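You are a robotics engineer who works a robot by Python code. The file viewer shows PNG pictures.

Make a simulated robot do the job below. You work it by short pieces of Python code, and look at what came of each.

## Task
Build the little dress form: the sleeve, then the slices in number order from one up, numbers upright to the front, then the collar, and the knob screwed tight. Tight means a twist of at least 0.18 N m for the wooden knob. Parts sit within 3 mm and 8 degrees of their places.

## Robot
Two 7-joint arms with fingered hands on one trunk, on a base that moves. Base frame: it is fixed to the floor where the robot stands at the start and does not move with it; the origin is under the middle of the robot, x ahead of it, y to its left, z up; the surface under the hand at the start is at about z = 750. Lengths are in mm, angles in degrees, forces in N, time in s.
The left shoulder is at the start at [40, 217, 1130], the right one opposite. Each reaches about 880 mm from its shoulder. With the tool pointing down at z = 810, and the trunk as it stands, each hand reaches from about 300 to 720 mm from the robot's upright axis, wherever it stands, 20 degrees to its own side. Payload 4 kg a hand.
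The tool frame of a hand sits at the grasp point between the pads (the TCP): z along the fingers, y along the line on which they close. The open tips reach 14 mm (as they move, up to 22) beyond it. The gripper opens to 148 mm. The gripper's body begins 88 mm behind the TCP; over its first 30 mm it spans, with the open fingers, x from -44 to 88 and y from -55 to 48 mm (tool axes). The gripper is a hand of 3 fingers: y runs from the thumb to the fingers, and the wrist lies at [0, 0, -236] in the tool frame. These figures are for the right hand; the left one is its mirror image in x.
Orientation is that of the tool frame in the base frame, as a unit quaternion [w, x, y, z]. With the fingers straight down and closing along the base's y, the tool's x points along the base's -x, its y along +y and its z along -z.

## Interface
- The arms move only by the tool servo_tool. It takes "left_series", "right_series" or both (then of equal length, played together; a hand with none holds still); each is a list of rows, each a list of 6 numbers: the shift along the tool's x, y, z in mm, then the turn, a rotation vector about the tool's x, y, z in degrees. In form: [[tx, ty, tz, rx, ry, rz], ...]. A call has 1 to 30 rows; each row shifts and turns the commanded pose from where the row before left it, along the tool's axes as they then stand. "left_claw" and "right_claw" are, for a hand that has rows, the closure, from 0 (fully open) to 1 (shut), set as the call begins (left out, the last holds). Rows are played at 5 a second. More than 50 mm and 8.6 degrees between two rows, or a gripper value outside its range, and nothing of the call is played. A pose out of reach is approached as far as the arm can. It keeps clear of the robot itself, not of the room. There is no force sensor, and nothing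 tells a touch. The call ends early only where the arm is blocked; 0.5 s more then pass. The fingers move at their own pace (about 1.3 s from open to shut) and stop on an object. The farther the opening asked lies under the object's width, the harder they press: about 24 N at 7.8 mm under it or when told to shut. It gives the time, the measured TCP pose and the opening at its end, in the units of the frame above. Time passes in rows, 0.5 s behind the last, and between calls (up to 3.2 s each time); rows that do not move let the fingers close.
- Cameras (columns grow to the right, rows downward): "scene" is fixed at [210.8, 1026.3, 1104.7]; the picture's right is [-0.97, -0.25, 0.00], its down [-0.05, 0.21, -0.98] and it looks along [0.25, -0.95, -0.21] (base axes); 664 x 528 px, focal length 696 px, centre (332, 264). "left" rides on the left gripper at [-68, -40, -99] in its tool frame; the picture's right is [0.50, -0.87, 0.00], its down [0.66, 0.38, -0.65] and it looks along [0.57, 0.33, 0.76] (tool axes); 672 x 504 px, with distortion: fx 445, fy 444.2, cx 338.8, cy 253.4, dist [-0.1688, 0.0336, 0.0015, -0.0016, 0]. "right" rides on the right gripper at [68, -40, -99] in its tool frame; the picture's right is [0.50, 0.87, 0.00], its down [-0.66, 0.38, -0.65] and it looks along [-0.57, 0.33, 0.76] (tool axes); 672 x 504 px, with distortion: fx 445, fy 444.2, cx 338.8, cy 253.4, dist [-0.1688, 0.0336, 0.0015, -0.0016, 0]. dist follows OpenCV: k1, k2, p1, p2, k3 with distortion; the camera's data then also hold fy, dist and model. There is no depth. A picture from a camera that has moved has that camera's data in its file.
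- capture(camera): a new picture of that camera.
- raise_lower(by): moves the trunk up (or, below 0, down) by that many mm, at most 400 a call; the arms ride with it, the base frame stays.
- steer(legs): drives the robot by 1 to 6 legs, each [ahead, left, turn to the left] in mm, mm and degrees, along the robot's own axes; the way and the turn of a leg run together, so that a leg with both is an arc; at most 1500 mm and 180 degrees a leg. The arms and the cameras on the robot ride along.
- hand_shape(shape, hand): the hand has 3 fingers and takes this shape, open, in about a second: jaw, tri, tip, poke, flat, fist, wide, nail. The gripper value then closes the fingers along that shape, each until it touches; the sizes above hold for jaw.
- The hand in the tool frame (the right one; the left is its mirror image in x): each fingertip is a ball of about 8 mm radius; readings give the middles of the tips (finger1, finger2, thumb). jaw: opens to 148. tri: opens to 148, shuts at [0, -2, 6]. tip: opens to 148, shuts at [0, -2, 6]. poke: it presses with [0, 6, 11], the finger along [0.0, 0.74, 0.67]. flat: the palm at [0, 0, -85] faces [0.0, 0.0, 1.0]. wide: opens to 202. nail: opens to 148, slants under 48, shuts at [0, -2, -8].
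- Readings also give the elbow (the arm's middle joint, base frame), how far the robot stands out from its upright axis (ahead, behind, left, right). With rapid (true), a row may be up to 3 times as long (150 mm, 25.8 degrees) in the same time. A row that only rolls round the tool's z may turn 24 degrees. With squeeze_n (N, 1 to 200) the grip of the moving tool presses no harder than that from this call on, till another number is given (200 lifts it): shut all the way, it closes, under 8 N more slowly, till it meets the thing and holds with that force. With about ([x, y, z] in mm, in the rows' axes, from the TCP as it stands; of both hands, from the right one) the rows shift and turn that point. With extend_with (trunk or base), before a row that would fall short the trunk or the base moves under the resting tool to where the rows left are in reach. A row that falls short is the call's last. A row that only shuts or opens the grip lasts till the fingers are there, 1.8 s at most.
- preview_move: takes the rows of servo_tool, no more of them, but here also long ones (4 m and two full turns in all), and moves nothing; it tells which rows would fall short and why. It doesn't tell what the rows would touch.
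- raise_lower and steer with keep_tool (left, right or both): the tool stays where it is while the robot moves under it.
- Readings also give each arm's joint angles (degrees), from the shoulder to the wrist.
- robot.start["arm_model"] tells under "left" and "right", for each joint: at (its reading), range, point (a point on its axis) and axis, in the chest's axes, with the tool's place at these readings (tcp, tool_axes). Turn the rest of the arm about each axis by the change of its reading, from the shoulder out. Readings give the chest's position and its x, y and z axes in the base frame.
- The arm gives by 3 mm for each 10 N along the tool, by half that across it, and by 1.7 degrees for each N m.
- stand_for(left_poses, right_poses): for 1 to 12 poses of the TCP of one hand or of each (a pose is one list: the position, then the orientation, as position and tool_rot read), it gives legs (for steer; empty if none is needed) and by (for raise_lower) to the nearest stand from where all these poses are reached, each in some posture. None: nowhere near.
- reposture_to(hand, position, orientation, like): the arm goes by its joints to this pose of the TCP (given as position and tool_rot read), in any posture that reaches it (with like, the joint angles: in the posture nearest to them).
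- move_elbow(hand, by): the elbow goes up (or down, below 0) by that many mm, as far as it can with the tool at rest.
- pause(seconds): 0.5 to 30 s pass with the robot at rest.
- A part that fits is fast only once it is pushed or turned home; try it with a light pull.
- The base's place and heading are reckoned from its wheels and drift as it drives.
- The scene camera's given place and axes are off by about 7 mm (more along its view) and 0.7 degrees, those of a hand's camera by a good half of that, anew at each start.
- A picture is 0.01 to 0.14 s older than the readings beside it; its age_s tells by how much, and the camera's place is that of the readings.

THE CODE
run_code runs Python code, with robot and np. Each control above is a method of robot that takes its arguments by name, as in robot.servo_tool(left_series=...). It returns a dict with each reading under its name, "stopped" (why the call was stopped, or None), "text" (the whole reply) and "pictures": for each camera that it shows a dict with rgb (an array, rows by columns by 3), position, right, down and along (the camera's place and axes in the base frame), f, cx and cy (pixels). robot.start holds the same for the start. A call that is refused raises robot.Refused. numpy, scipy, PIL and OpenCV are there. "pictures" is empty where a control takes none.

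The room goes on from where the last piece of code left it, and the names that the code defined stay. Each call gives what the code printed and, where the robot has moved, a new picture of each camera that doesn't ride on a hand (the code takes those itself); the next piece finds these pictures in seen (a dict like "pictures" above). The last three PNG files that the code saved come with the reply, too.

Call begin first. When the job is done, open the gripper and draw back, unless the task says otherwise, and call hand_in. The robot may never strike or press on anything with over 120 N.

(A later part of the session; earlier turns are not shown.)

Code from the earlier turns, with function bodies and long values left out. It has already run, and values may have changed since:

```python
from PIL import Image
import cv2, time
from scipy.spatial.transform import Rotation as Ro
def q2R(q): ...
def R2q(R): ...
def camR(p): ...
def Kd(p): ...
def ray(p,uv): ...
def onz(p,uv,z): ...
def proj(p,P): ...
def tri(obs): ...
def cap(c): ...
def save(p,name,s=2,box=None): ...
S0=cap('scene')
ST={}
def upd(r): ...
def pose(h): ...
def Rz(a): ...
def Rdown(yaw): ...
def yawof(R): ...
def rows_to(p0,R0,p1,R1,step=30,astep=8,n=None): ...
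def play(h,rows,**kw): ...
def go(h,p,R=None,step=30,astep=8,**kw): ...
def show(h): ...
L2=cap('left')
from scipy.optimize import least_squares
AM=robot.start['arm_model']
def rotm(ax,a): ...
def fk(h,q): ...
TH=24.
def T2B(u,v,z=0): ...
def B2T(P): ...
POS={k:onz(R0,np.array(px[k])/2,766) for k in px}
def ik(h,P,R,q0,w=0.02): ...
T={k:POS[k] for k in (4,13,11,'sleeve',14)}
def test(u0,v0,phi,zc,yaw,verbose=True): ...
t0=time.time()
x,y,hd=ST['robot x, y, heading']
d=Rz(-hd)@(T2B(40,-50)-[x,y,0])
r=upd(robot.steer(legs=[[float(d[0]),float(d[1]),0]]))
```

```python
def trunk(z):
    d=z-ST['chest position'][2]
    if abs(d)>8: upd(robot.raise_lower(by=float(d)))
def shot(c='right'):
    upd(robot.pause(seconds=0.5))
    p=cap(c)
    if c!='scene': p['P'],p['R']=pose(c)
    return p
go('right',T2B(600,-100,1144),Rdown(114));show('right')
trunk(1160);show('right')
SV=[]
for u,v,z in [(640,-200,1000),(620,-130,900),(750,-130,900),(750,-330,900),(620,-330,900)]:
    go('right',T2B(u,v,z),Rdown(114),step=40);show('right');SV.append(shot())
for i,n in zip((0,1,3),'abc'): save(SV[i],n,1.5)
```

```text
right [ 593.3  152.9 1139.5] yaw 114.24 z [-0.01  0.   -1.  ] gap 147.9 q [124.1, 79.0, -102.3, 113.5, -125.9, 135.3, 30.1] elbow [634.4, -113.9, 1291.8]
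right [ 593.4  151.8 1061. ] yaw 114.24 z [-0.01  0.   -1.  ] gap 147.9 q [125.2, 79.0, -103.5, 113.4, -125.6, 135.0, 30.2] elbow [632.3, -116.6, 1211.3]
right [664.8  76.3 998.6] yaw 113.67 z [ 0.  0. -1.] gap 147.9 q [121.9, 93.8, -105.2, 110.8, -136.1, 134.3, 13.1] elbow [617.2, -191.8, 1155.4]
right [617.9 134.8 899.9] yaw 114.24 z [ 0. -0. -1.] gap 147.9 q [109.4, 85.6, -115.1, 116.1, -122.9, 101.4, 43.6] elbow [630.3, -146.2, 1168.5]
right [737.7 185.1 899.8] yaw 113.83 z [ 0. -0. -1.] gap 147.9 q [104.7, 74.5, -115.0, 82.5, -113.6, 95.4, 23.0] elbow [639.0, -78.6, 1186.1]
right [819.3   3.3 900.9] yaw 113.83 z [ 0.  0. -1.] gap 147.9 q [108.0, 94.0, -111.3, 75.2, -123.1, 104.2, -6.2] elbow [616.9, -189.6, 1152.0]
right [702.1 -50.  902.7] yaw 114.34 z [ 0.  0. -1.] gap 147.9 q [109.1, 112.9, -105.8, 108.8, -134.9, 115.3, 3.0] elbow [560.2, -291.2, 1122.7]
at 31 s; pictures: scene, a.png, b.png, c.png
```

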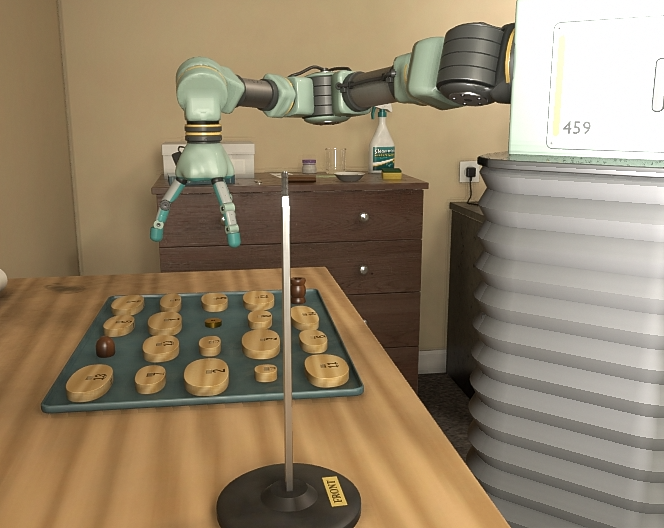

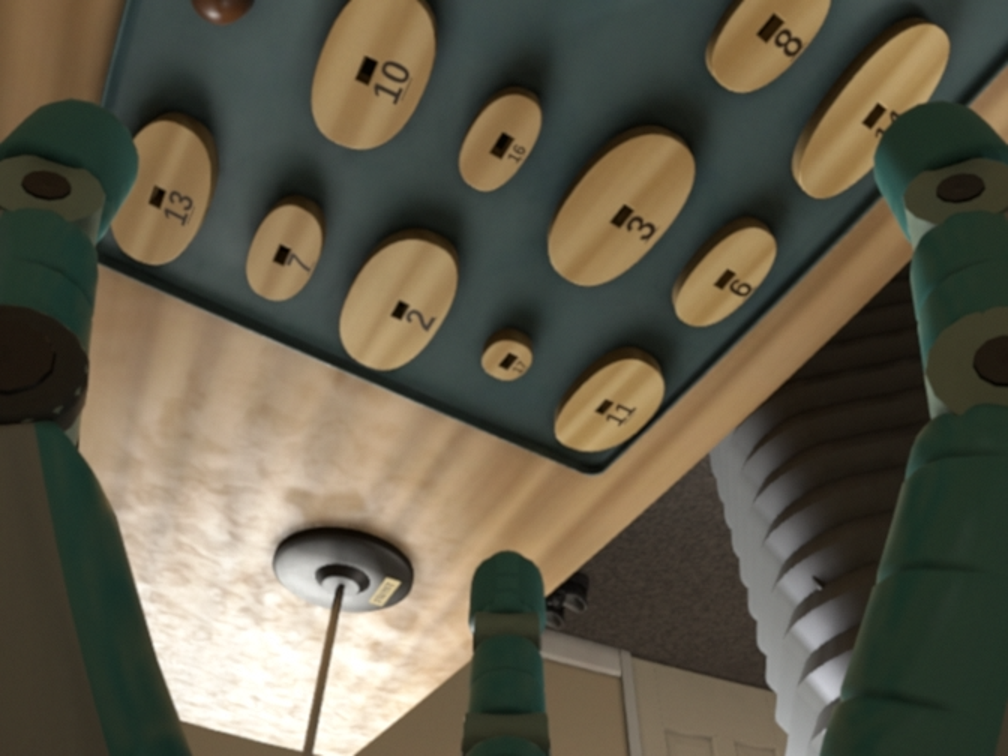

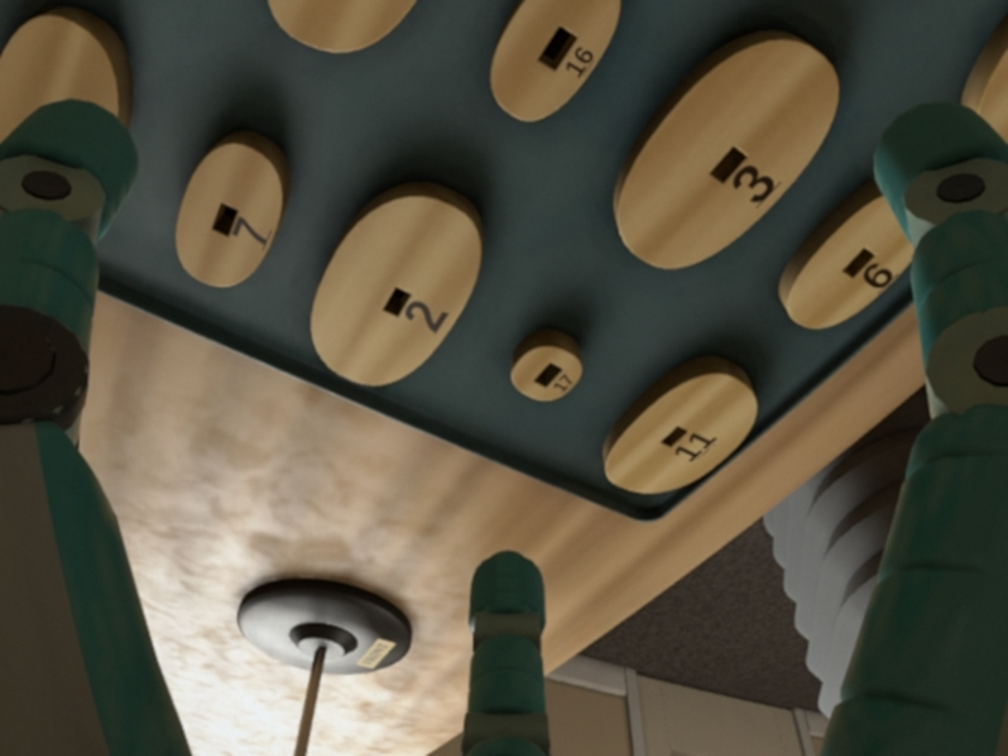

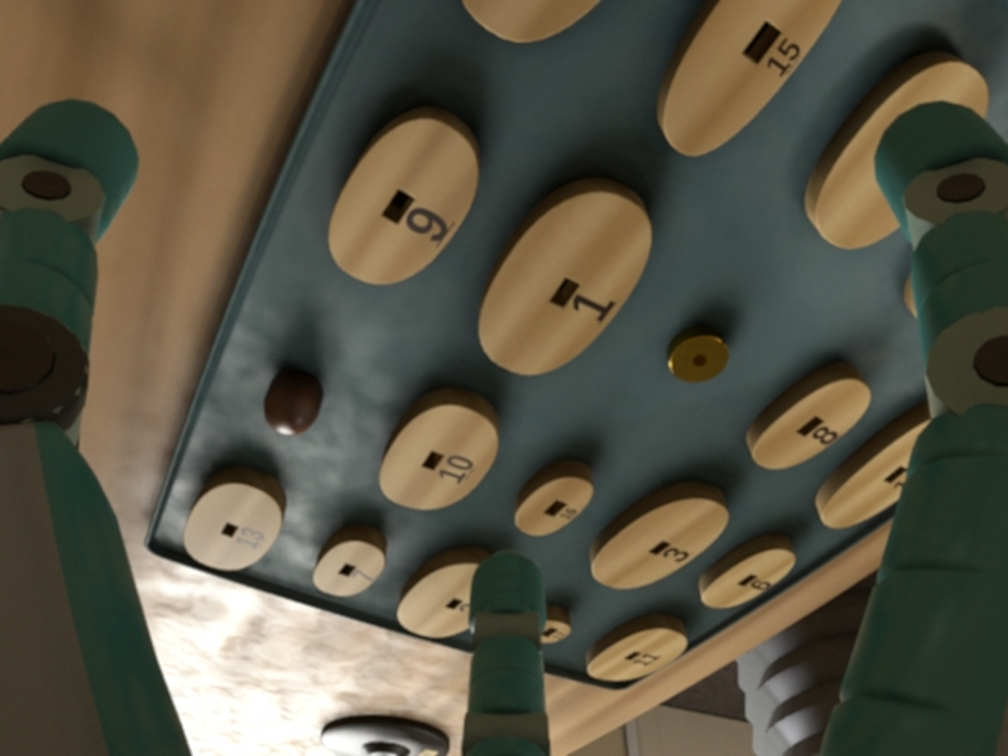

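```python
for u,v,z,yw in [(540,-380,900,114),(560,-330,930,60),(560,-330,900,20),(680,-330,900,20),(680,-150,900,20),(560,-150,900,20),(620,-200,1000,20),(620,-200,960,90),(700,-200,1000,160),(700,-180,930,205),(640,-250,930,250),(700,-300,880,205),(640,-100,900,205)]:
    go('right',T2B(u,v,z),Rdown(yw),step=40);SV.append(shot());show('right')
def sheet(ims,name,cols=3,s=1.0):
    ims=[np.array(i['rgb'] if isinstance(i,dict) else i) for i in ims]
    h=max(i.shape[0] for i in ims);w=max(i.shape[1] for i in ims);rows=-(-len(ims)//cols)
    o=np.zeros((h*rows,w*cols,3),np.uint8)
    for k,i in enumerate(ims): o[k//cols*h:k//cols*h+i.shape[0],k%cols*w:k%cols*w+i.shape[1]]=i
    save(o,name,s)
sheet(SV[5:17],'a',4,0.6)
```

```text
right [ 648.1 -129.3  898.6] yaw 114.08 z [ 0.  0. -1.] gap 147.9 q [103.6, 128.1, -98.1, 120.5, -136.1, 118.5, -2.5] elbow [486.0, -359.0, 1109.9]
right [646.6 -71.9 930.5] yaw 60.16 z [-0. -0. -1.] gap 147.9 q [110.0, 119.3, -97.6, 121.6, -140.4, 130.4, 54.2] elbow [532.1, -319.8, 1105.6]
right [646.8 -73.1 900.7] yaw 19.58 z [-0.  0. -1.] gap 147.9 q [115.4, 121.4, -105.9, 121.4, -142.9, 127.0, 95.4] elbow [524.4, -321.4, 1086.5]
right [756.6 -22.  898.8] yaw 20.04 z [-0. -0. -1.] gap 147.9 q [120.1, 105.2, -114.3, 94.5, -136.8, 117.6, 90.0] elbow [588.4, -246.7, 1113.1]
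right [682.  138.4 898.9] yaw 20.04 z [-0. -0. -1.] gap 147.9 q [117.9, 83.9, -125.2, 101.9, -118.9, 98.6, 125.8] elbow [630.5, -137.4, 1174.6]
right [571.8  89.4 898.2] yaw 20.04 z [ 0.  0. -1.] gap 147.9 q [117.7, 93.3, -121.6, 129.7, -127.7, 106.5, 142.1] elbow [620.1, -188.9, 1151.4]
right [ 647.5   70.8 1002.5] yaw 19.92 z [ 0.  0. -1.] gap 147.9 q [120.0, 94.7, -101.8, 114.6, -136.3, 136.8, 108.2] elbow [615.6, -196.6, 1155.7]
right [645.8  69.6 959. ] yaw 89.76 z [-0. -0. -1.] gap 147.9 q [109.1, 96.1, -98.9, 116.1, -131.0, 124.5, 46.0] elbow [611.0, -204.5, 1147.7]
right [ 721.9  102.8 1001.4] yaw 160.30 z [ 0.  0. -1.] gap 147.9 q [105.0, 87.4, -90.0, 95.0, -136.5, 131.8, -41.8] elbow [626.9, -157.7, 1164.4]
right [713.6 118.4 929.1] yaw -155.04 z [-0. -0. -1.] gap 147.9 q [95.4, 86.9, -93.3, 97.0, -126.0, 112.2, -72.7] elbow [628.5, -150.5, 1159.7]
right [686.3  32.6 929.8] yaw -109.95 z [-0.  0. -1.] gap 147.9 q [91.7, 101.0, -88.7, 110.1, -126.5, 113.3, -119.2] elbow [596.6, -239.2, 1153.4]
right [759.9   7.2 878.5] yaw -154.93 z [ 0.  0. -1.] gap 147.9 q [90.2, 98.9, -96.4, 92.0, -121.4, 100.7, -84.1] elbow [602.0, -222.5, 1149.3]
right [621.4 173.1 904.3] yaw -154.93 z [ 0.  0. -1.] gap 147.9 q [88.1, 80.1, -91.7, 110.5, -124.7, 104.7, -48.6] elbow [637.4, -111.2, 1158.7]
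at 61 s; pictures: scene, a.png
```

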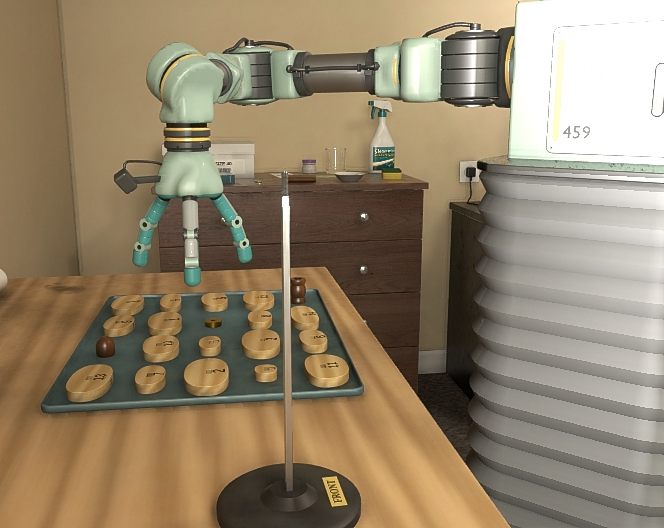

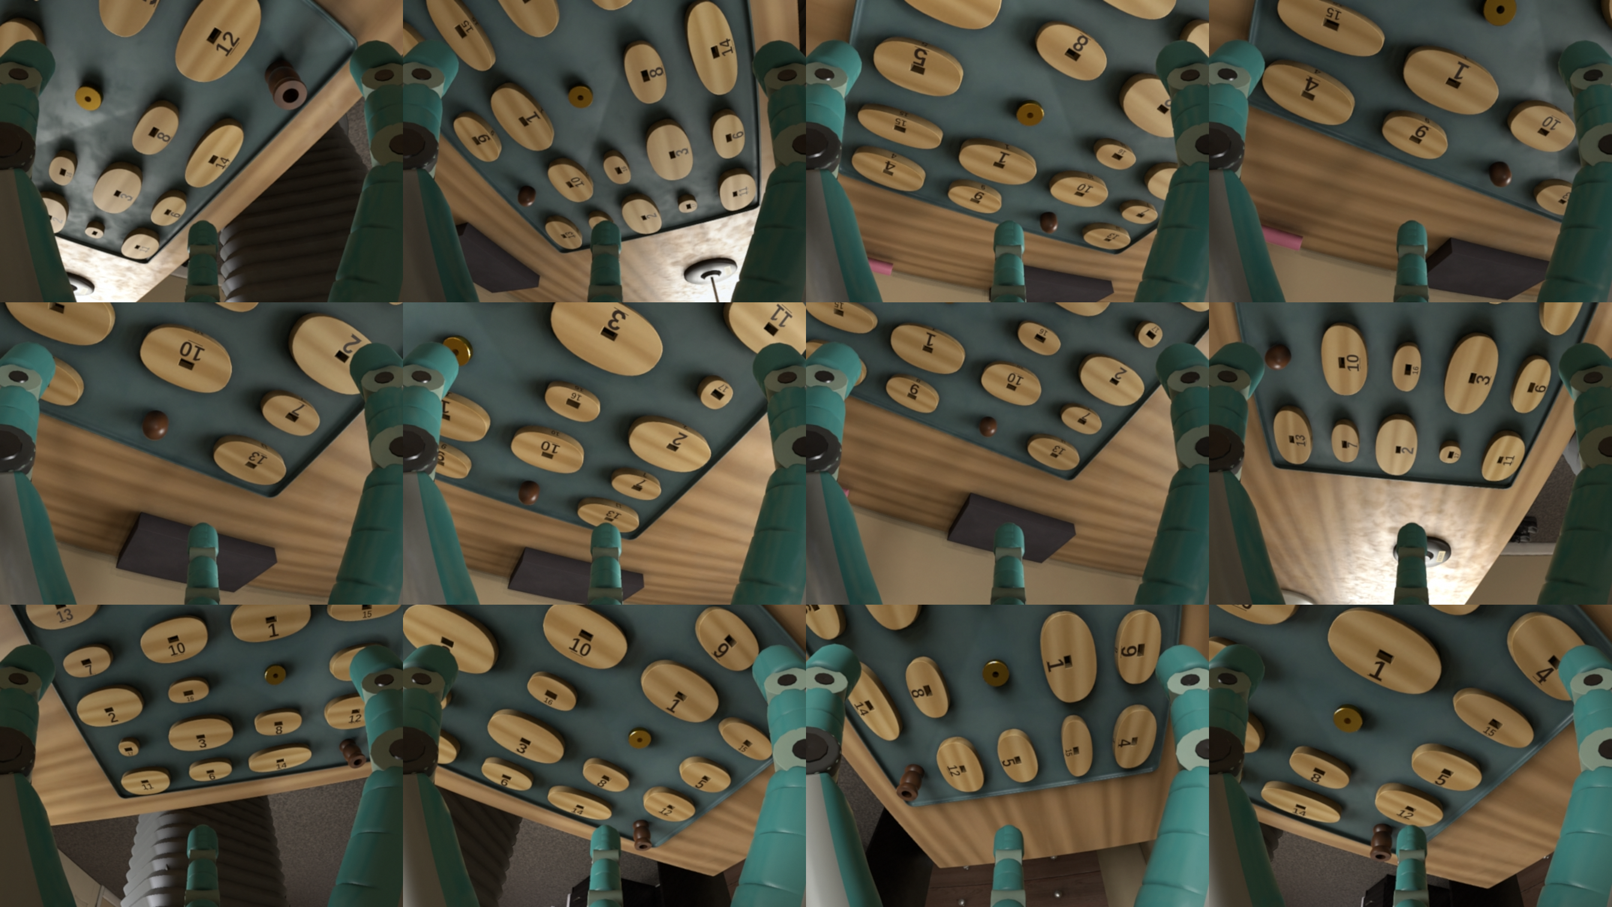

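```python
for p in SV[:3]+SV[-2:]:
    print(p['R'].T@(p['position']-p['P']),Ro.from_matrix(p['R'].T@camR(p)).as_rotvec(degrees=True))
CAL={'right':np.zeros(6),'left':np.zeros(6),'scene':np.zeros(6)}
def cor(p,d=None):
    if d is None: d=CAL[p['cam']]
    R=camR(p);U,_,Vt=np.linalg.svd(R);R=U@Vt
    q=dict(p);q['position']=np.array(p['position'])+R@d[:3];R=R@Ro.from_rotvec(d[3:6],degrees=True).as_matrix()
    q['right'],q['down'],q['along']=R.T;return q
# ortho patch: image up = +u (back), image left = +v
def ortho(p,c,half=(15,15),res=0.2,ang=None):
    a=TH if ang is None else ang
    nu,nv=int(round(half[0]/res)),int(round(half[1]/res))
    uu,vv=np.meshgrid(-np.arange(-nu,nu+1)*res,-np.arange(-nv,nv+1)*res,indexing='ij')
    P=np.stack([uu,vv,0*uu],-1).reshape(-1,3)@Rz(a).T+c
    uv=proj(p,P).reshape(uu.shape+(2,)).astype(np.float32)
    cc=(P-p['position'])@camR(p);bad=((cc[:,2]<=0)|((cc[:,0]**2+cc[:,1]**2)/cc[:,2]**2>1.6)).reshape(uu.shape);uv[bad]=-100
    return cv2.remap(p['rgb'],uv[...,0],uv[...,1],cv2.INTER_CUBIC)
def vis(p,P):
    uv=proj(p,P);c=(P-p['position'])@camR(p)
    return c[2]>0 and np.hypot(c[0],c[1])/c[2]<1.2 and 15<uv[1]<350 and (110<uv[0]<570 or (uv[1]<55 and 20<uv[0]<650))
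ims=[]
for k in (1,3,10,16):
    row=[ortho(p,POS[k],(20,20),0.25) for p in SV if vis(p,POS[k])][:10]
    ims+=row+[np.zeros((161,161,3),np.uint8)]*(10-len(row))
sheet(ims,'a',10,1)
```

```text
[ 67.97 -38.54 -99.36] [-37.1  -21.48  57.27]
[  67.04  -40.99 -101.8 ] [-36.91 -21.33  57.29]
[  68.17  -39.4  -100.85] [-36.99 -21.33  57.38]
[  69.37  -40.19 -100.6 ] [-37.   -21.33  57.22]
[ 69.99 -40.12 -98.7 ] [-36.94 -21.27  57.25]
at 61 s; pictures: a.png
```

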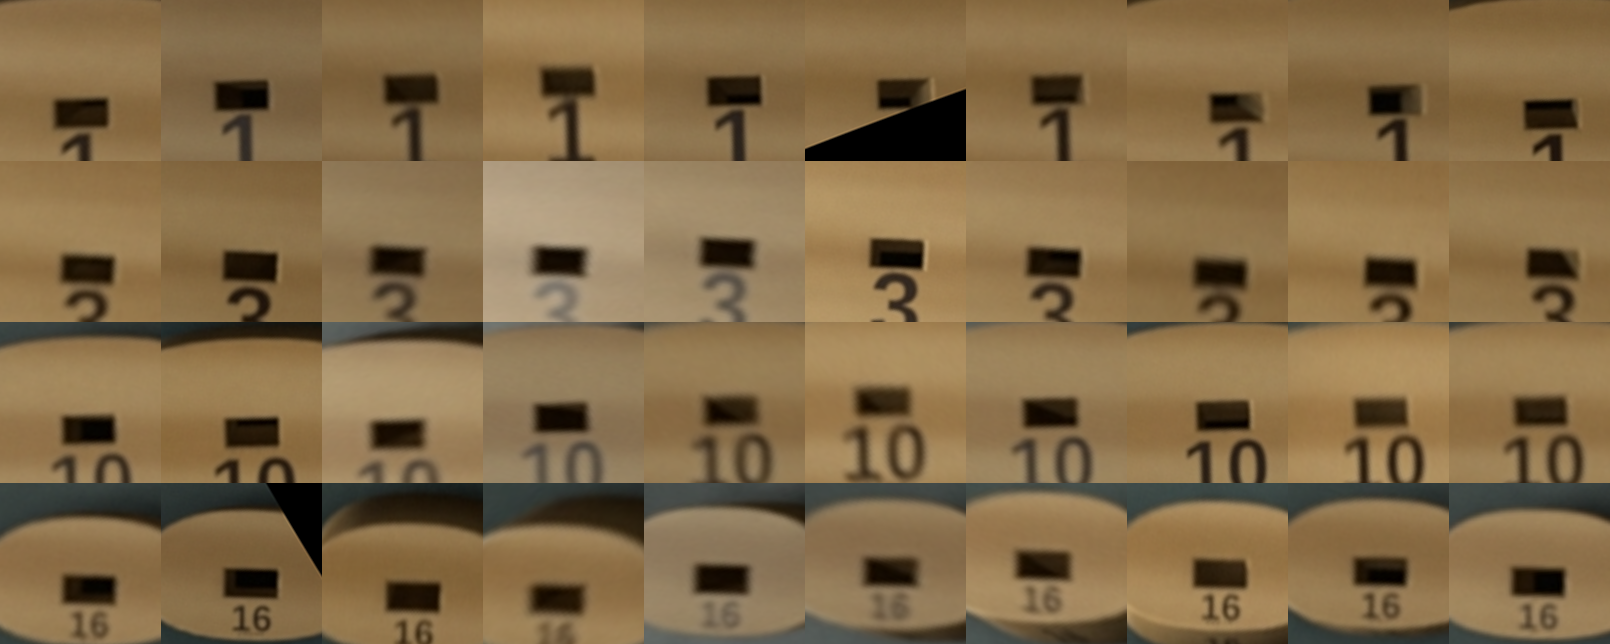

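```python
for i in range(6):
    p=shot();print(ST['t'],p['P'],p['position'],p['R'].T@(p['position']-p['P']),ST['chest position'])
print(robot.capture(camera='right')['pictures']['right']['position'])
from scipy.ndimage import map_coordinates, gaussian_filter
def rectmask(n,res,hu,hv,ang=0,soft=0.3):
    uu,vv=np.meshgrid(-np.arange(-n,n+1)*res,-np.arange(-n,n+1)*res,indexing='ij')
    c,s=np.cos(np.radians(ang)),np.sin(np.radians(ang));a=c*uu+s*vv;b=-s*uu+c*vv
    return (1/(1+np.exp(np.clip((abs(a)-hu)/soft,-30,30))))*(1/(1+np.exp(np.clip((abs(b)-hv)/soft,-30,30))))
def findslot(p,c,half=18,ang0=None):
    res=0.2;a0=TH if ang0 is None else ang0
    im=ortho(p,c,(half,half),res,a0)[...,0].astype(np.float32)
    best=None
    for a in range(-12,13,3):
        t=(1-rectmask(42,res,3.5,6.6,a))[14:-14].astype(np.float32)
        m=cv2.matchTemplate(im,t,cv2.TM_CCOEFF_NORMED);_,mx,_,loc=cv2.minMaxLoc(m)
        if best is None or mx>best[0]: best=(mx,a,loc)
    mx,a,loc=best;n=im.shape[0]//2
    du=-(loc[1]+28-n)*res;dv=-(loc[0]+42-n)*res
    return c+Rz(a0)@[du,dv,0],a0+a,mx
def edges(p,c,ang,hu=3.5,hv=6.6,dbg=False):
    # refine: max-gradient position of 4 slot edges; returns centre, angle, sizes
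    res=0.1
    for it in range(3):
        im=ortho(p,c,(8,11),res,ang)[...,0].astype(float);nu,nv=80,110
        def e(prof,x0,sg):
            g=np.gradient(gaussian_filter(prof,2))*sg;i0=int(round(x0));w=11
            seg=g[i0-w:i0+w+1];j=np.argmax(seg);lo=max(0,j-5);hi=min(len(seg),j+6)
            ww=np.clip(seg[lo:hi]-0.6*seg[j],0,None)
            return i0-w+(ww*np.arange(lo,hi)).sum()/max(ww.sum(),1e-9)
        cols=np.arange(-50,51,10)
        top=np.array([e(im[:,nv+x-5:nv+x+5].mean(1),nu-hu/res,-1) for x in cols])
        bot=np.array([e(im[:,nv+x-5:nv+x+5].mean(1),nu+hu/res,1) for x in cols])
        pr=im[nu-24:nu+25].mean(0);lf=e(pr,nv-hv/res,-1);rt=e(pr,nv+hv/res,1)
        sl=np.mean([np.polyfit(cols,top,1)[0],np.polyfit(cols,bot,1)[0]])
        du=-((np.median(top)+np.median(bot))/2-nu)*res;dv=-((lf+rt)/2-nv)*res
        c=c+Rz(ang)@[du,dv,0];ang=ang-np.degrees(np.arctan(sl))
    return c,ang,(np.median(bot)-np.median(top))*res,(rt-lf)*res
OBS=[]
for i,p in enumerate(SV):
    for k in range(1,18):
        c=POS[k]+T2B(-4,0,0)
        if vis(p,c) and np.linalg.norm(c-p['position'])<420:
            c,a,mx=findslot(p,c)
            if mx<0.75: continue
            c,a,su,sv=edges(p,c,a)
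            if abs(su-7)<0.6 and abs(sv-13.2)<0.8: OBS.append((i,k,proj(p,c),a,su,sv))
print(len(OBS),np.median([o[4] for o in OBS]),np.median([o[5] for o in OBS]))
for k in range(1,18): print(k,np.array([o[3] for o in OBS if o[1]==k]).round(1))
```

```text
61.5 [621.4 173.1 904.3] [ 667.9  239.1 1003.1] [ 70.09 -40.08 -98.8 ] [56.3, -24.1, 1161.9]
62.0 [621.5 173.1 904.3] [ 667.9  239.1 1003. ] [ 69.99 -40.12 -98.7 ] [56.3, -24.1, 1161.9]
62.5 [621.5 173.1 904.3] [ 667.9  239.1 1003. ] [ 69.99 -40.12 -98.7 ] [56.3, -24.1, 1161.9]
63.0 [621.5 173.1 904.3] [ 667.9  239.1 1003. ] [ 69.99 -40.12 -98.7 ] [56.3, -24.1, 1161.9]
63.5 [621.5 173.1 904.3] [ 667.9  239.1 1003. ] [ 69.99 -40.12 -98.7 ] [56.3, -24.1, 1161.9]
64.0 [621.5 173.1 904.3] [ 667.9  239.1 1003. ] [ 69.99 -40.12 -98.7 ] [56.3, -24.1, 1161.9]
[ 667.9  239.1 1003. ]
112 6.829018110480678 13.023772424136554
1 [25.4 26.6 25.2 25.  25.7 25.3 26.4 26.3 25.1 25.9]
2 [23.  23.  22.9 24.7 23.3 23.3]
3 [21.4 21.4 20.9 21.4 21.  21.7 21.3 22.3 21.9]
4 [21.1 20.5 22.5]
5 [26.5 26.4 26.7 26.5]
6 [24.9 24.9 24.  25.1]
7 [21.9 23.2 22.4 22.8 22.6 22.2 22.3]
8 [20.6 20.5 20.5 20.1 19.8 21.2 20.9 20.7 21.9]
9 [17.6 19.1 18.1 18.  18.8 18.8 18.4]
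10 [25.8 25.1 25.1 26.2 25.6 23.5 25.3 26.1 25.8 25.6 26.3 25.  25.9 25.8]
11 [22.5 22.9 23.1 22.8]
12 [21.6 21.2 21.4 19.2]
13 [18.8 19.7 19.1]
14 [27.7 26.4 25.7]
15 [24.2 24.  24.2 24.7 24.2 25.2]
16 [22.2 22.3 22.3 22.3 21.9 23.4 22.1 22.6 23.5 23.3 22.6 22.3 23.4]
17 [20.7 20.5 20.7 20.5 20.9 20.5]
at 64 s; pictures: scene
```

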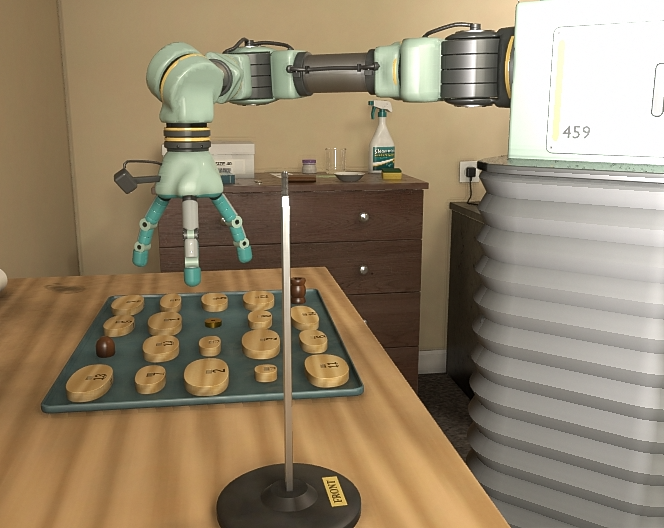

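```python
MR=Ro.from_matrix([p['R'].T@camR(p) for p in SV]).mean().as_matrix();Mt=np.mean([p['R'].T@(p['position']-p['P']) for p in SV],0)
print(Mt,np.std([p['R'].T@(p['position']-p['P']) for p in SV],0),MR.T.round(3))
Mt=np.array([68,-40,-99.])
def mk(p,pos,R):
    q=dict(p);q['position']=np.array(pos);q['right'],q['down'],q['along']=R.T;return q
def mount(d): return Mt+d[:3],Ro.from_rotvec(d[3:6],degrees=True).as_matrix()@MR
def tool_from_cam(p):
    R=Ro.from_matrix(camR(p)).as_matrix()@MR.T;return p['position']-R@Mt,R
nV=len(SV)
TC=[tool_from_cam(p) for p in SV]
def unpack(x): return x[:6],x[6:6+34].reshape(17,2),x[40:43],x[43:].reshape(nV,6)
def pt(k,xy,pl): return np.r_[xy[k-1],pl[0]+pl[1]*(xy[k-1][0]-650)/1000+pl[2]*(xy[k-1][1]-60)/1000]
def res(x,wa=1,wb=1):
    d,xy,pl,dv=unpack(x);t,Rm=mount(d);out=[];cams=[]
    for i,p in enumerate(SV):
        P=p['P']+dv[i,:3];R=Ro.from_rotvec(dv[i,3:],degrees=True).as_matrix()@p['R']
        cams.append(mk(p,P+R@t,R@Rm))
        out+=[wa*dv[i,:3]/0.8,wa*dv[i,3:]/0.12,wb*(P-TC[i][0])/0.8,wb*Ro.from_matrix(R@TC[i][1].T).as_rotvec(degrees=True)/0.12]
    r=[(proj(cams[i],pt(k,xy,pl))-uv)/0.3 for i,k,uv,*_ in OBS]
    return np.concatenate(r+out+[d[:3]/4,d[3:]/0.5])
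x0=np.r_[np.zeros(6),np.array([POS[k][:2] for k in range(1,18)]).ravel(),766,0,0,np.zeros(nV*6)]
s=least_squares(res,x0,loss='soft_l1',max_nfev=25)
d,xy,pl,dv=unpack(s.x);print('mount',d,'plane',pl,'rms px',np.std(s.fun[:2*len(OBS)])*0.3)
print('vs tcp reading',dv.std(0),dv.mean(0))
print('vs cam data',np.std([SV[i]['P']+dv[i,:3]-TC[i][0] for i in range(nV)],0),np.std([Ro.from_matrix(Ro.from_rotvec(dv[i,3:],degrees=True).as_matrix()@SV[i]['R']@TC[i][1].T).as_rotvec(degrees=True) for i in range(nV)],0))
cov=np.linalg.inv(s.jac.T@s.jac);print(np.sqrt(np.diag(cov))[:6],np.sqrt(np.diag(cov))[40:43])
XS=s.x
```

```text
[  68.25  -39.78 -100.33] [0.83 0.84 1.1 ] [[ 0.5   0.87 -0.  ]
 [-0.66  0.38 -0.65]
 [-0.57  0.33  0.76]]
mount [ 1.8  -0.55  0.89  0.23 -0.19  0.  ] plane [766.17   1.04   0.29] rms px 0.12433048785718569
vs tcp reading [1.25 1.03 0.62 0.11 0.07 0.06] [ 0.71  2.06  0.29 -0.01 -0.   -0.  ]
vs cam data [0.89 0.92 0.88] [0.11 0.07 0.05]
[0.48 0.56 4.14 0.05 0.05 0.13] [4.21 1.03 1.07]
at 64 s; pictures: none, as the robot has not moved
```

```python
ax_t=np.array([0.5,0.866,0])  # camera right axis in the tool frame
def tilt(R,a): return R@Ro.from_rotvec(ax_t*a,degrees=True).as_matrix()
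def pv(h,p,R):
    p0,R0=pose(h);t=robot.preview_move(**{h+'_series':rows_to(p0,R0,np.array(p,float),R,60,12)})['text'];return t
Rt=tilt(Rdown(144),30);print((Rt@MR)[:,2],Rt[:,2])
print(pv('right',T2B(600,-200,950),Rt))
```

```text
[-0.19  0.02 -0.98] [ 0.5  -0.05 -0.87]
every row is in reach
right fingertips at the last pose, as now bent (base frame): [[664.0, -14.0, 964.0], [566.0, 68.0, 902.0], [679.0, 127.0, 964.0]]
at 64 s; pictures: scene
```

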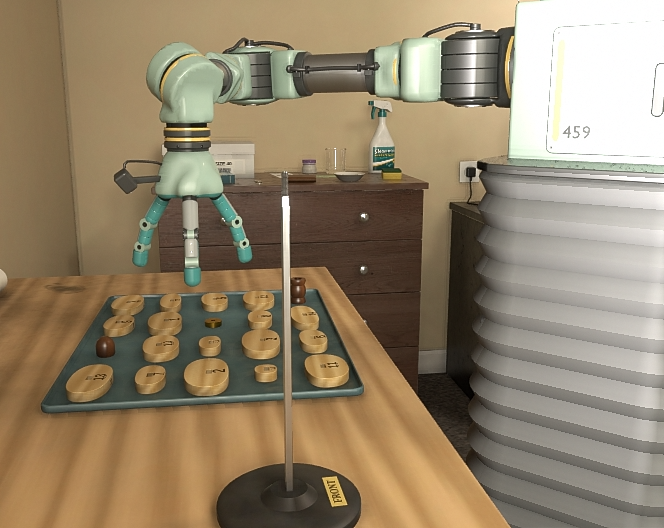

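```python
CMD={h:pose(h) for h in('left','right')}
DIF=[]
def diff(h):
    p,R=pose(h);return np.r_[p-CMD[h][0],Ro.from_matrix(R@CMD[h][1].T).as_rotvec(degrees=True)]
def go(h,p,R=None,step=30,astep=8,n=None,**kw):
    p0,R0=CMD[h]
    if R is None: R=R0
    p=np.array(p,float)
    r=play(h,rows_to(p0,R0,p,R,step,astep,n),**kw)
    CMD[h]=(p,R)
    if r.get('stopped'): CMD[h]=pose(h);raise RuntimeError('stopped')
    DIF.append(diff(h))
    return r
def trunk(z):
    d=z-ST['chest position'][2]
    if abs(d)>8:
        upd(robot.raise_lower(by=float(d)))
        for h in CMD: CMD[h]=(CMD[h][0]+[0,0,d],CMD[h][1])
def show(h):
    p,R=pose(h); print(h,'T',B2T(p).round(1),'yaw %.1f'%yawof(R),'dif',diff(h),'gap',ST[h+'_finger_gap'],'q',np.round(ST[h+'_joint angles']).astype(int),'chest z',ST['chest position'][2])
def shot(c='right'):
    upd(robot.pause(seconds=0.5))
    p=cap(c)
    if c!='scene': p['P'],p['R']=pose(c);p['cmd']=CMD[c]
    return p
for u,v,z,yw,tl in [(560,-120,950,144,30),(720,-120,950,144,30),(760,-330,950,144,30),(600,-330,950,144,30),(600,-300,950,80,30),(660,-200,950,80,30),(660,-200,950,200,25),(680,-200,930,144,0)]:
    Rt=tilt(Rdown(yw),tl);t=pv('right',T2B(u,v,z),Rt)
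    if not t.startswith('every'): print(t);continue
    go('right',T2B(u,v,z),Rt,step=40);SV.append(shot());show('right')
sheet(SV[18:],'a',4,0.6)
```

```text
right hand would fall short: row 6 (row 6: joint 4, 5 at its end (1 is at the shoulder); short by 6.0 mm and 3.0 degrees; the last pose is in reach with the trunk moved by 50.0 mm; with extend_with the robot looks for a place from which the rows are in reach)
right fingertips at the last pose, as now bent (base frame): [[595.0, 43.0, 963.0], [497.0, 125.0, 902.0], [610.0, 184.0, 964.0]]
right T [ 723.3 -122.1  948.1] yaw 147.4 dif [ 3.84 -0.62 -1.9   0.04  0.02 -0.04] gap 147.9 q [  89   76  -90  113 -162  124    7] chest z 1161.6
right T [ 760.6 -333.2  950.1] yaw 147.5 dif [ 1.88 -2.65  0.1   0.15  0.09  0.1 ] gap 147.9 q [  86  102  -87  104 -149   99  -10] chest z 1157.1
right T [ 600.8 -332.3  949.4] yaw 147.4 dif [ 1.65 -1.77 -0.6   0.21  0.2   0.01] gap 147.9 q [  82  119  -86  139 -154  107    3] chest z 1153.1
right T [ 603.9 -301.7  947.9] yaw 83.6 dif [ 4.25  0.02 -2.1   0.05  0.17  0.14] gap 147.9 q [  51   96  -55  118 -159  148   40] chest z 1157.2
right T [ 667.6 -202.6  948.8] yaw 83.4 dif [ 8.01  0.76 -1.2  -0.04 -0.13 -0.06] gap 147.9 q [ -39  119   15  102 -116  108   68] chest z 1157.8
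right T [ 663.2 -203.1  948.1] yaw -157.7 dif [ 4.21 -1.54 -1.9   0.03 -0.14 -0.07] gap 147.9 q [  19  121  -47  125 -112   40  -20] chest z 1156.7
right T [ 683.1 -203.3  928.9] yaw 144.0 dif [ 4.14 -1.77 -1.1   0.22 -0.07 -0.  ] gap 147.9 q [ -8 112 -16 101 -92  74  -1] chest z 1156.3
at 85 s; pictures: scene, a.png
```

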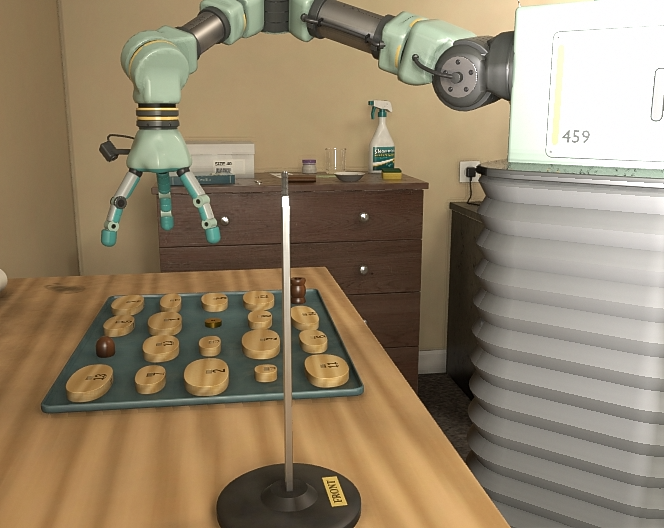

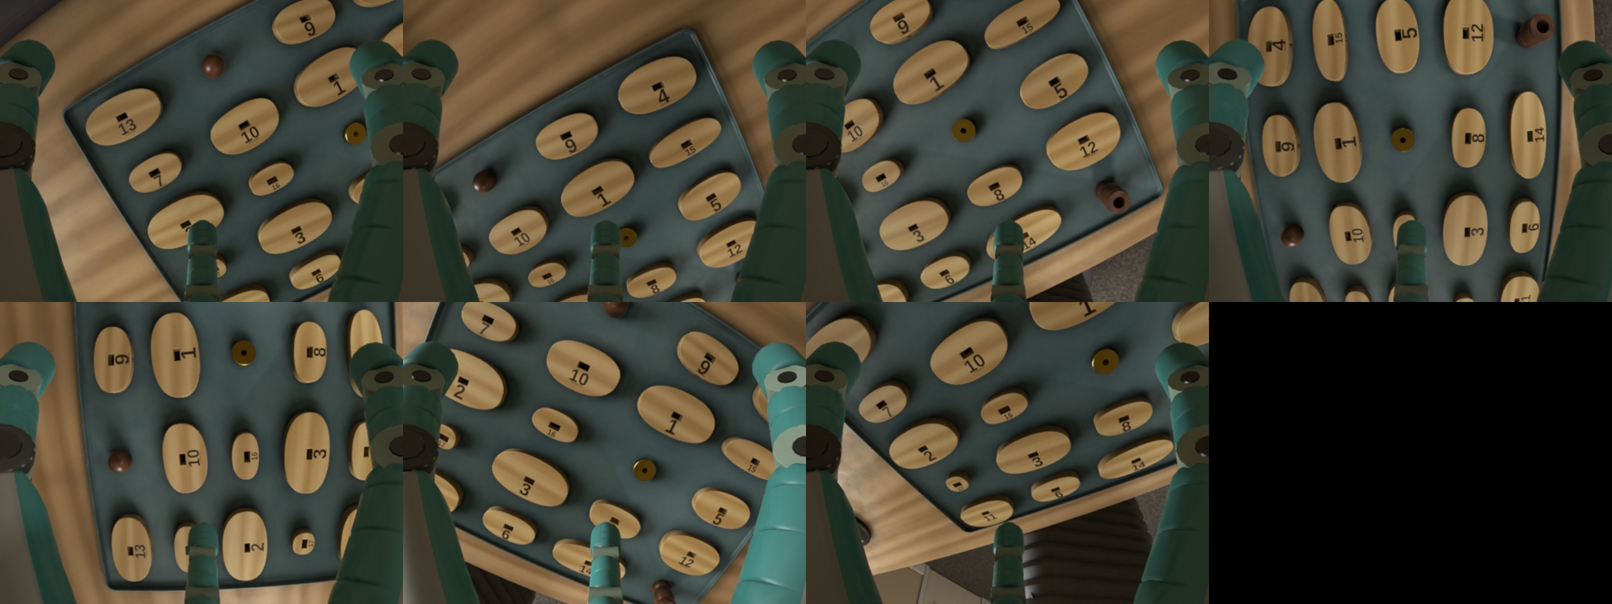

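```python
SL={k:pt(k,xy,pl) for k in range(1,18)}
ANG={k:float(np.median([o[3] for o in OBS if o[1]==k])) for k in SL}
OBS=[]
for i,p in enumerate(SV):
    for k in range(1,18):
        c=SL[k]
        if vis(p,c) and np.linalg.norm(c-p['position'])<420:
            c,a,mx=findslot(p,c)
            if mx<0.75: continue
            c,a,su,sv=edges(p,c,a)
            if abs(su-6.9)<0.6 and abs(sv-13.1)<0.7: OBS.append((i,k,proj(p,c),a,su,sv))
nV=len(SV);TC=[tool_from_cam(p) for p in SV]
x0=np.r_[XS[:43],np.zeros(nV*6)]
s=least_squares(res,x0,max_nfev=40,x_scale='jac')
d,xy,pl,dv=unpack(s.x);print(len(OBS),s.status,'mount',d,'plane',pl,'rms px',np.std(s.fun[:2*len(OBS)])*0.3)
print('vs tcp reading',dv.std(0),dv.mean(0))
print('vs cam data',np.std([SV[i]['P']+dv[i,:3]-TC[i][0] for i in range(nV)],0),np.mean([SV[i]['P']+dv[i,:3]-TC[i][0] for i in range(nV)],0))
cov=np.linalg.inv(s.jac.T@s.jac);print(np.sqrt(np.diag(cov))[:6],np.sqrt(np.diag(cov))[40:43])
for i in range(17,nV): print(i,dv[i],SV[i]['P']+dv[i,:3]-SV[i].get('cmd',(SV[i]['P'],))[0])
XS=s.x;MT,MRc=mount(d)
SL={k:pt(k,xy,pl) for k in range(1,18)}
ANG={k:float(np.median([o[3] for o in OBS if o[1]==k])) for k in SL}
CAMS=[]
for i,p in enumerate(SV):
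    P=p['P']+dv[i,:3];R=Ro.from_rotvec(dv[i,3:],degrees=True).as_matrix()@p['R'];CAMS.append(mk(p,P+R@MT,R@MRc))
# mosaic at slice-top height
c0=T2B(625,-215,pl[0]);acc=0;ws=0
for p in CAMS:
    q=dict(p);w=np.zeros((504,672,3),np.float32);w[3:355,115:565]=1;w[3:55,3:668]=1;q['rgb']=cv2.GaussianBlur(w,(0,0),3)*w
    W=ortho(q,c0,(215,260),0.4).clip(0,1);im=ortho(p,c0,(215,260),0.4).astype(np.float32)
    uu,vv=np.meshgrid(-np.arange(-538,539)*0.4,-np.arange(-650,651)*0.4,indexing='ij')
    pc=B2T(p['position']-c0);dd=np.sqrt((uu-pc[0])**2+(vv-pc[1])**2+pc[2]**2)
    W=W*((pc[2]/dd)**30)[...,None];acc=acc+im*W;ws=ws+W
MOS=(acc/(ws+1e-20)).clip(0,255).astype(np.uint8);save(MOS,'a',1)
```

```text
162 2 mount [ 1.91  0.4   2.56  0.21 -0.13  0.05] plane [766.32   1.31   0.66] rms px 0.0830284037356349
vs tcp reading [0.64 0.44 0.56 0.04 0.04 0.05] [-0.17  0.05  0.58 -0.01  0.   -0.  ]
vs cam data [0.65 0.58 0.6 ] [ 0.17 -0.05 -0.58]
[0.25 0.25 0.62 0.04 0.04 0.07] [0.65 0.81 0.82]
17 [ 0.99  0.22  0.16 -0.01 -0.01  0.02] [0.99 0.22 0.16]
18 [ 0.37 -0.4   0.62  0.03  0.02  0.02] [ 4.21 -1.02 -1.28]
19 [-0.2   0.32 -0.21  0.    0.01 -0.06] [ 1.68 -2.33 -0.11]
20 [-0.25 -0.6  -0.13 -0.07 -0.04 -0.  ] [ 1.39 -2.37 -0.73]
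21 [-0.48  0.17  0.44 -0.07 -0.03 -0.01] [ 3.77  0.19 -1.66]
22 [-0.82  0.42  0.64  0.08 -0.01  0.02] [ 7.19  1.18 -0.56]
23 [ 1.01  0.18 -0.04 -0.05  0.01 -0.02] [ 5.22 -1.36 -1.94]
24 [ 0.18  0.39  0.15 -0.01  0.01 -0.02] [ 4.32 -1.38 -0.95]
at 85 s; pictures: a.png
```

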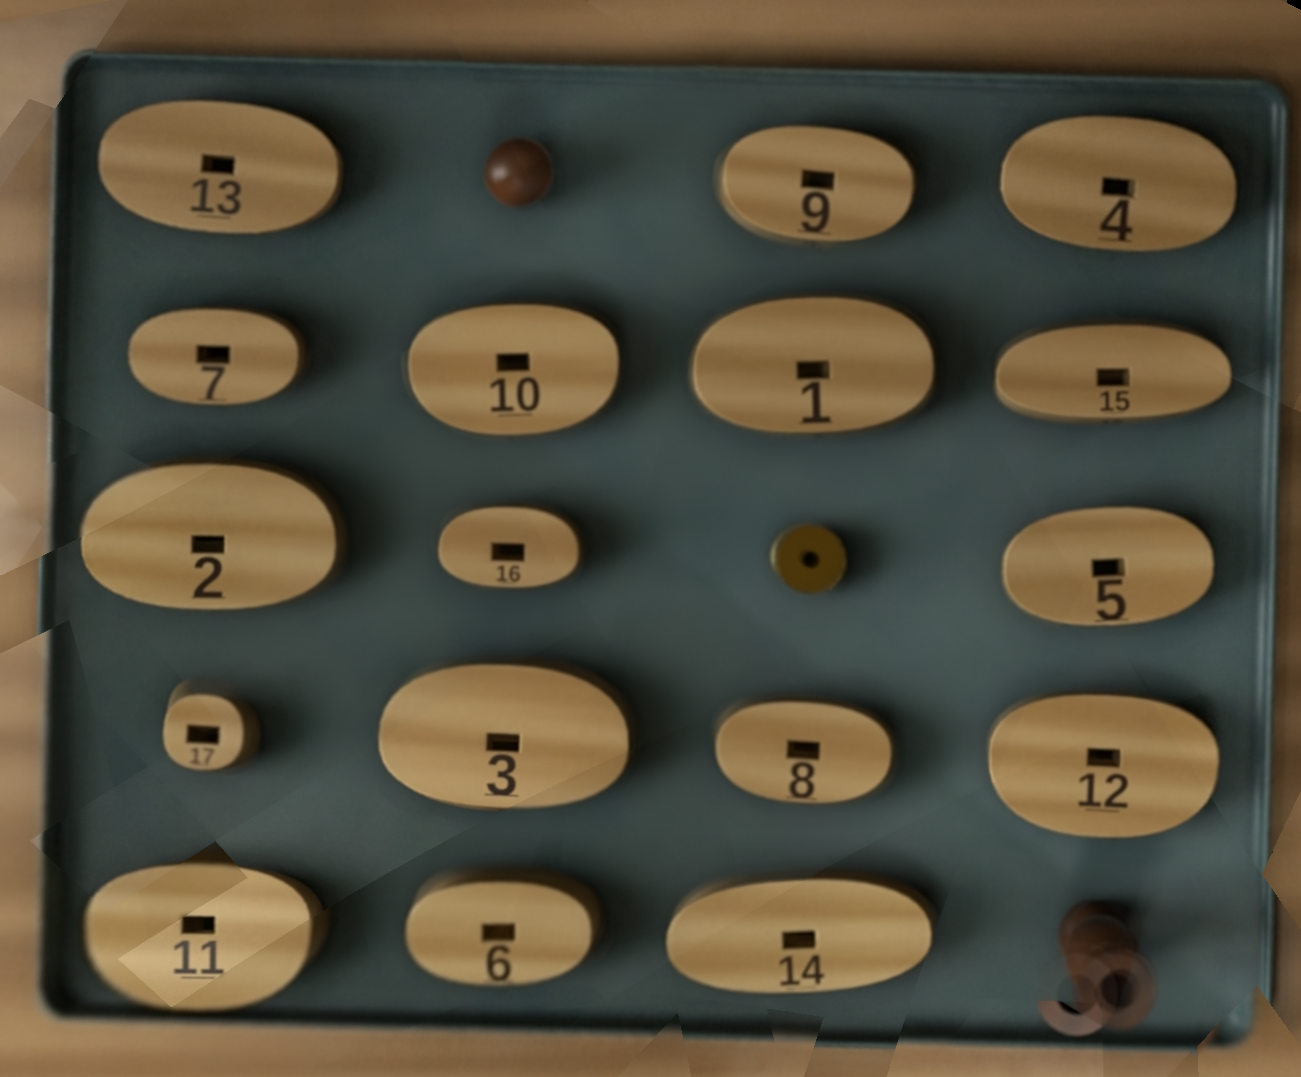

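```python
def woodmask(im):
    im=im.astype(float);return ((im[...,0]-im[...,2])/(im.sum(-1)+10))
VM=np.zeros((504,672,3),np.uint8);VM[3:355,115:565]=255;VM[3:55,3:668]=255
OUT={}
def sup(prm,th):
    cu,a,b,n=prm[:4];r=(abs(np.cos(th)/b)**n+abs(np.sin(th)/a)**n)**(-1/n)
    return np.c_[cu+r*np.cos(th),r*np.sin(th)]
ims=[]
for k in SL:
    res_=0.25;acc=np.ones((321,481));cnt=np.zeros((321,481))
    for p in CAMS:
        if np.linalg.norm(p['position']-SL[k])>400: continue
        q=dict(p);q['rgb']=VM;W=ortho(q,SL[k],(40,60),res_,ANG[k])[...,0]>250
        m=woodmask(ortho(p,SL[k],(40,60),res_,ANG[k]));acc=np.where(W,np.minimum(acc,m),acc);cnt+=W
    m=((gaussian_filter(acc,1)>0.04)&(cnt>0)).astype(np.uint8)
    m=cv2.morphologyEx(m,cv2.MORPH_CLOSE,cv2.getStructuringElement(cv2.MORPH_ELLIPSE,(21,21)));m[140:200,200:280]=1
    n_,lab=cv2.connectedComponents(m);m=(lab==lab[160,240]).astype(np.uint8)
    cs,_=cv2.findContours(m,cv2.RETR_EXTERNAL,cv2.CHAIN_APPROX_NONE);c=max(cs,key=len)[:,0]
    U=-(c[:,1]-160)*res_;V=-(c[:,0]-240)*res_
    def f(x):
        th=np.arctan2(V,U-x[0]);return np.hypot(U-x[0],V)-np.hypot(*(sup(x,th)-[x[0],0]).T)
    s_=least_squares(f,[0,V.max(),20,2.3],loss='cauchy',f_scale=0.4);OUT[k]=s_.x
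    print(k,B2T(SL[k]),'ang %.1f'%ANG[k],s_.x,np.median(abs(s_.fun)).round(2))
tot=[]
for nm in('sleeve','collar','knob'):
    c=POS[nm];l=[p for p in CAMS if vis(p,c)];l.sort(key=lambda p:np.linalg.norm(p['position']-c))
    print(nm,[p['id'] for p in l[:5]])
    for p in l[:5]:
        uv=proj(p,c).round().astype(int);im=Image.fromarray(p['rgb']).crop((uv[0]-60,uv[1]-60,uv[0]+60,uv[1]+60));tot.append(np.array(im));print('  ',p['id'],uv-60)
sheet(tot,'a',5,2.5)
```

```text
code18:7: RuntimeWarning: divide by zero encountered in power
  cu,a,b,n=prm[:4];r=(abs(np.cos(th)/b)**n+abs(np.sin(th)/a)**n)**(-1/n)
code18:8: RuntimeWarning: invalid value encountered in multiply
  return np.c_[cu+r*np.cos(th),r*np.sin(th)]
1 [ 692.47 -280.13  766.42] ang 25.7 [ 2.02 48.95 27.4   2.32] 0.16
2 [622.62 -38.03 766.33] ang 23.3 [ 2.94 52.62 29.51  2.36] 0.19
3 [ 543.46 -156.    766.21] ang 21.4 [ 2.4  51.87 28.91  2.34] 0.16
4 [ 765.47 -402.02  766.52] ang 20.3 [ 1.61 47.66 27.2   2.31] 0.17
5 [ 613.38 -398.21  766.29] ang 26.5 [ 0.54 42.31 23.88  2.4 ] 0.26
6 [ 467.33 -154.05  766.1 ] ang 24.5 [-0.35 38.26 21.72  2.25] 0.28
7 [698.68 -40.08 766.45] ang 22.5 [-0.91 34.4  19.55  2.4 ] 0.16
8 [ 540.34 -276.14  766.2 ] ang 20.6 [-0.81 35.79 20.43  2.36] 0.16
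9 [ 768.5  -282.08  766.53] ang 18.3 [-1.24 38.62 23.05  2.32] 0.22
10 [ 695.49 -160.04  766.43] ang 25.6 [-2.56 42.76 26.46  2.33] 0.3
11 [470.4  -33.94 766.11] ang 22.9 [ -8.11  59.99  31.88 174.55] 1.07
12 [ 537.26 -396.27  766.18] ang 21.4 [-3.07 46.59 28.94  2.28] 0.33
13 [774.61 -42.1  766.56] ang 19.1 [-0.71 48.83 26.68  2.34] 0.2
14 [ 464.24 -274.29  766.09] ang 26.5 [ 1.36 53.97 22.95  2.41] 0.2
15 [ 689.45 -400.06  766.41] ang 24.2 [ 2.36 47.63 18.78  2.46] 0.27
16 [ 619.56 -158.    766.32] ang 22.5 [  1.97  29.13 -16.4    2.31] 0.18
17 [546.55 -36.03 766.22] ang 20.7 [ 0.93 16.6  15.55  2.38] 0.16
sleeve [12, 34, 33, 22]
   12 [411  91]
   34 [484  -9]
   33 [452 270]
   22 [113 245]
collar [15, 23, 11, 14, 22]
   15 [425 -35]
   23 [169 123]
   11 [232  96]
   14 [314 137]
   22 [261  48]
knob [16, 31, 35, 10, 15]
   16 [203 159]
   31 [284  45]
   35 [130 215]
   10 [124 214]
   15 [427 242]
at 85 s; pictures: a.png
```

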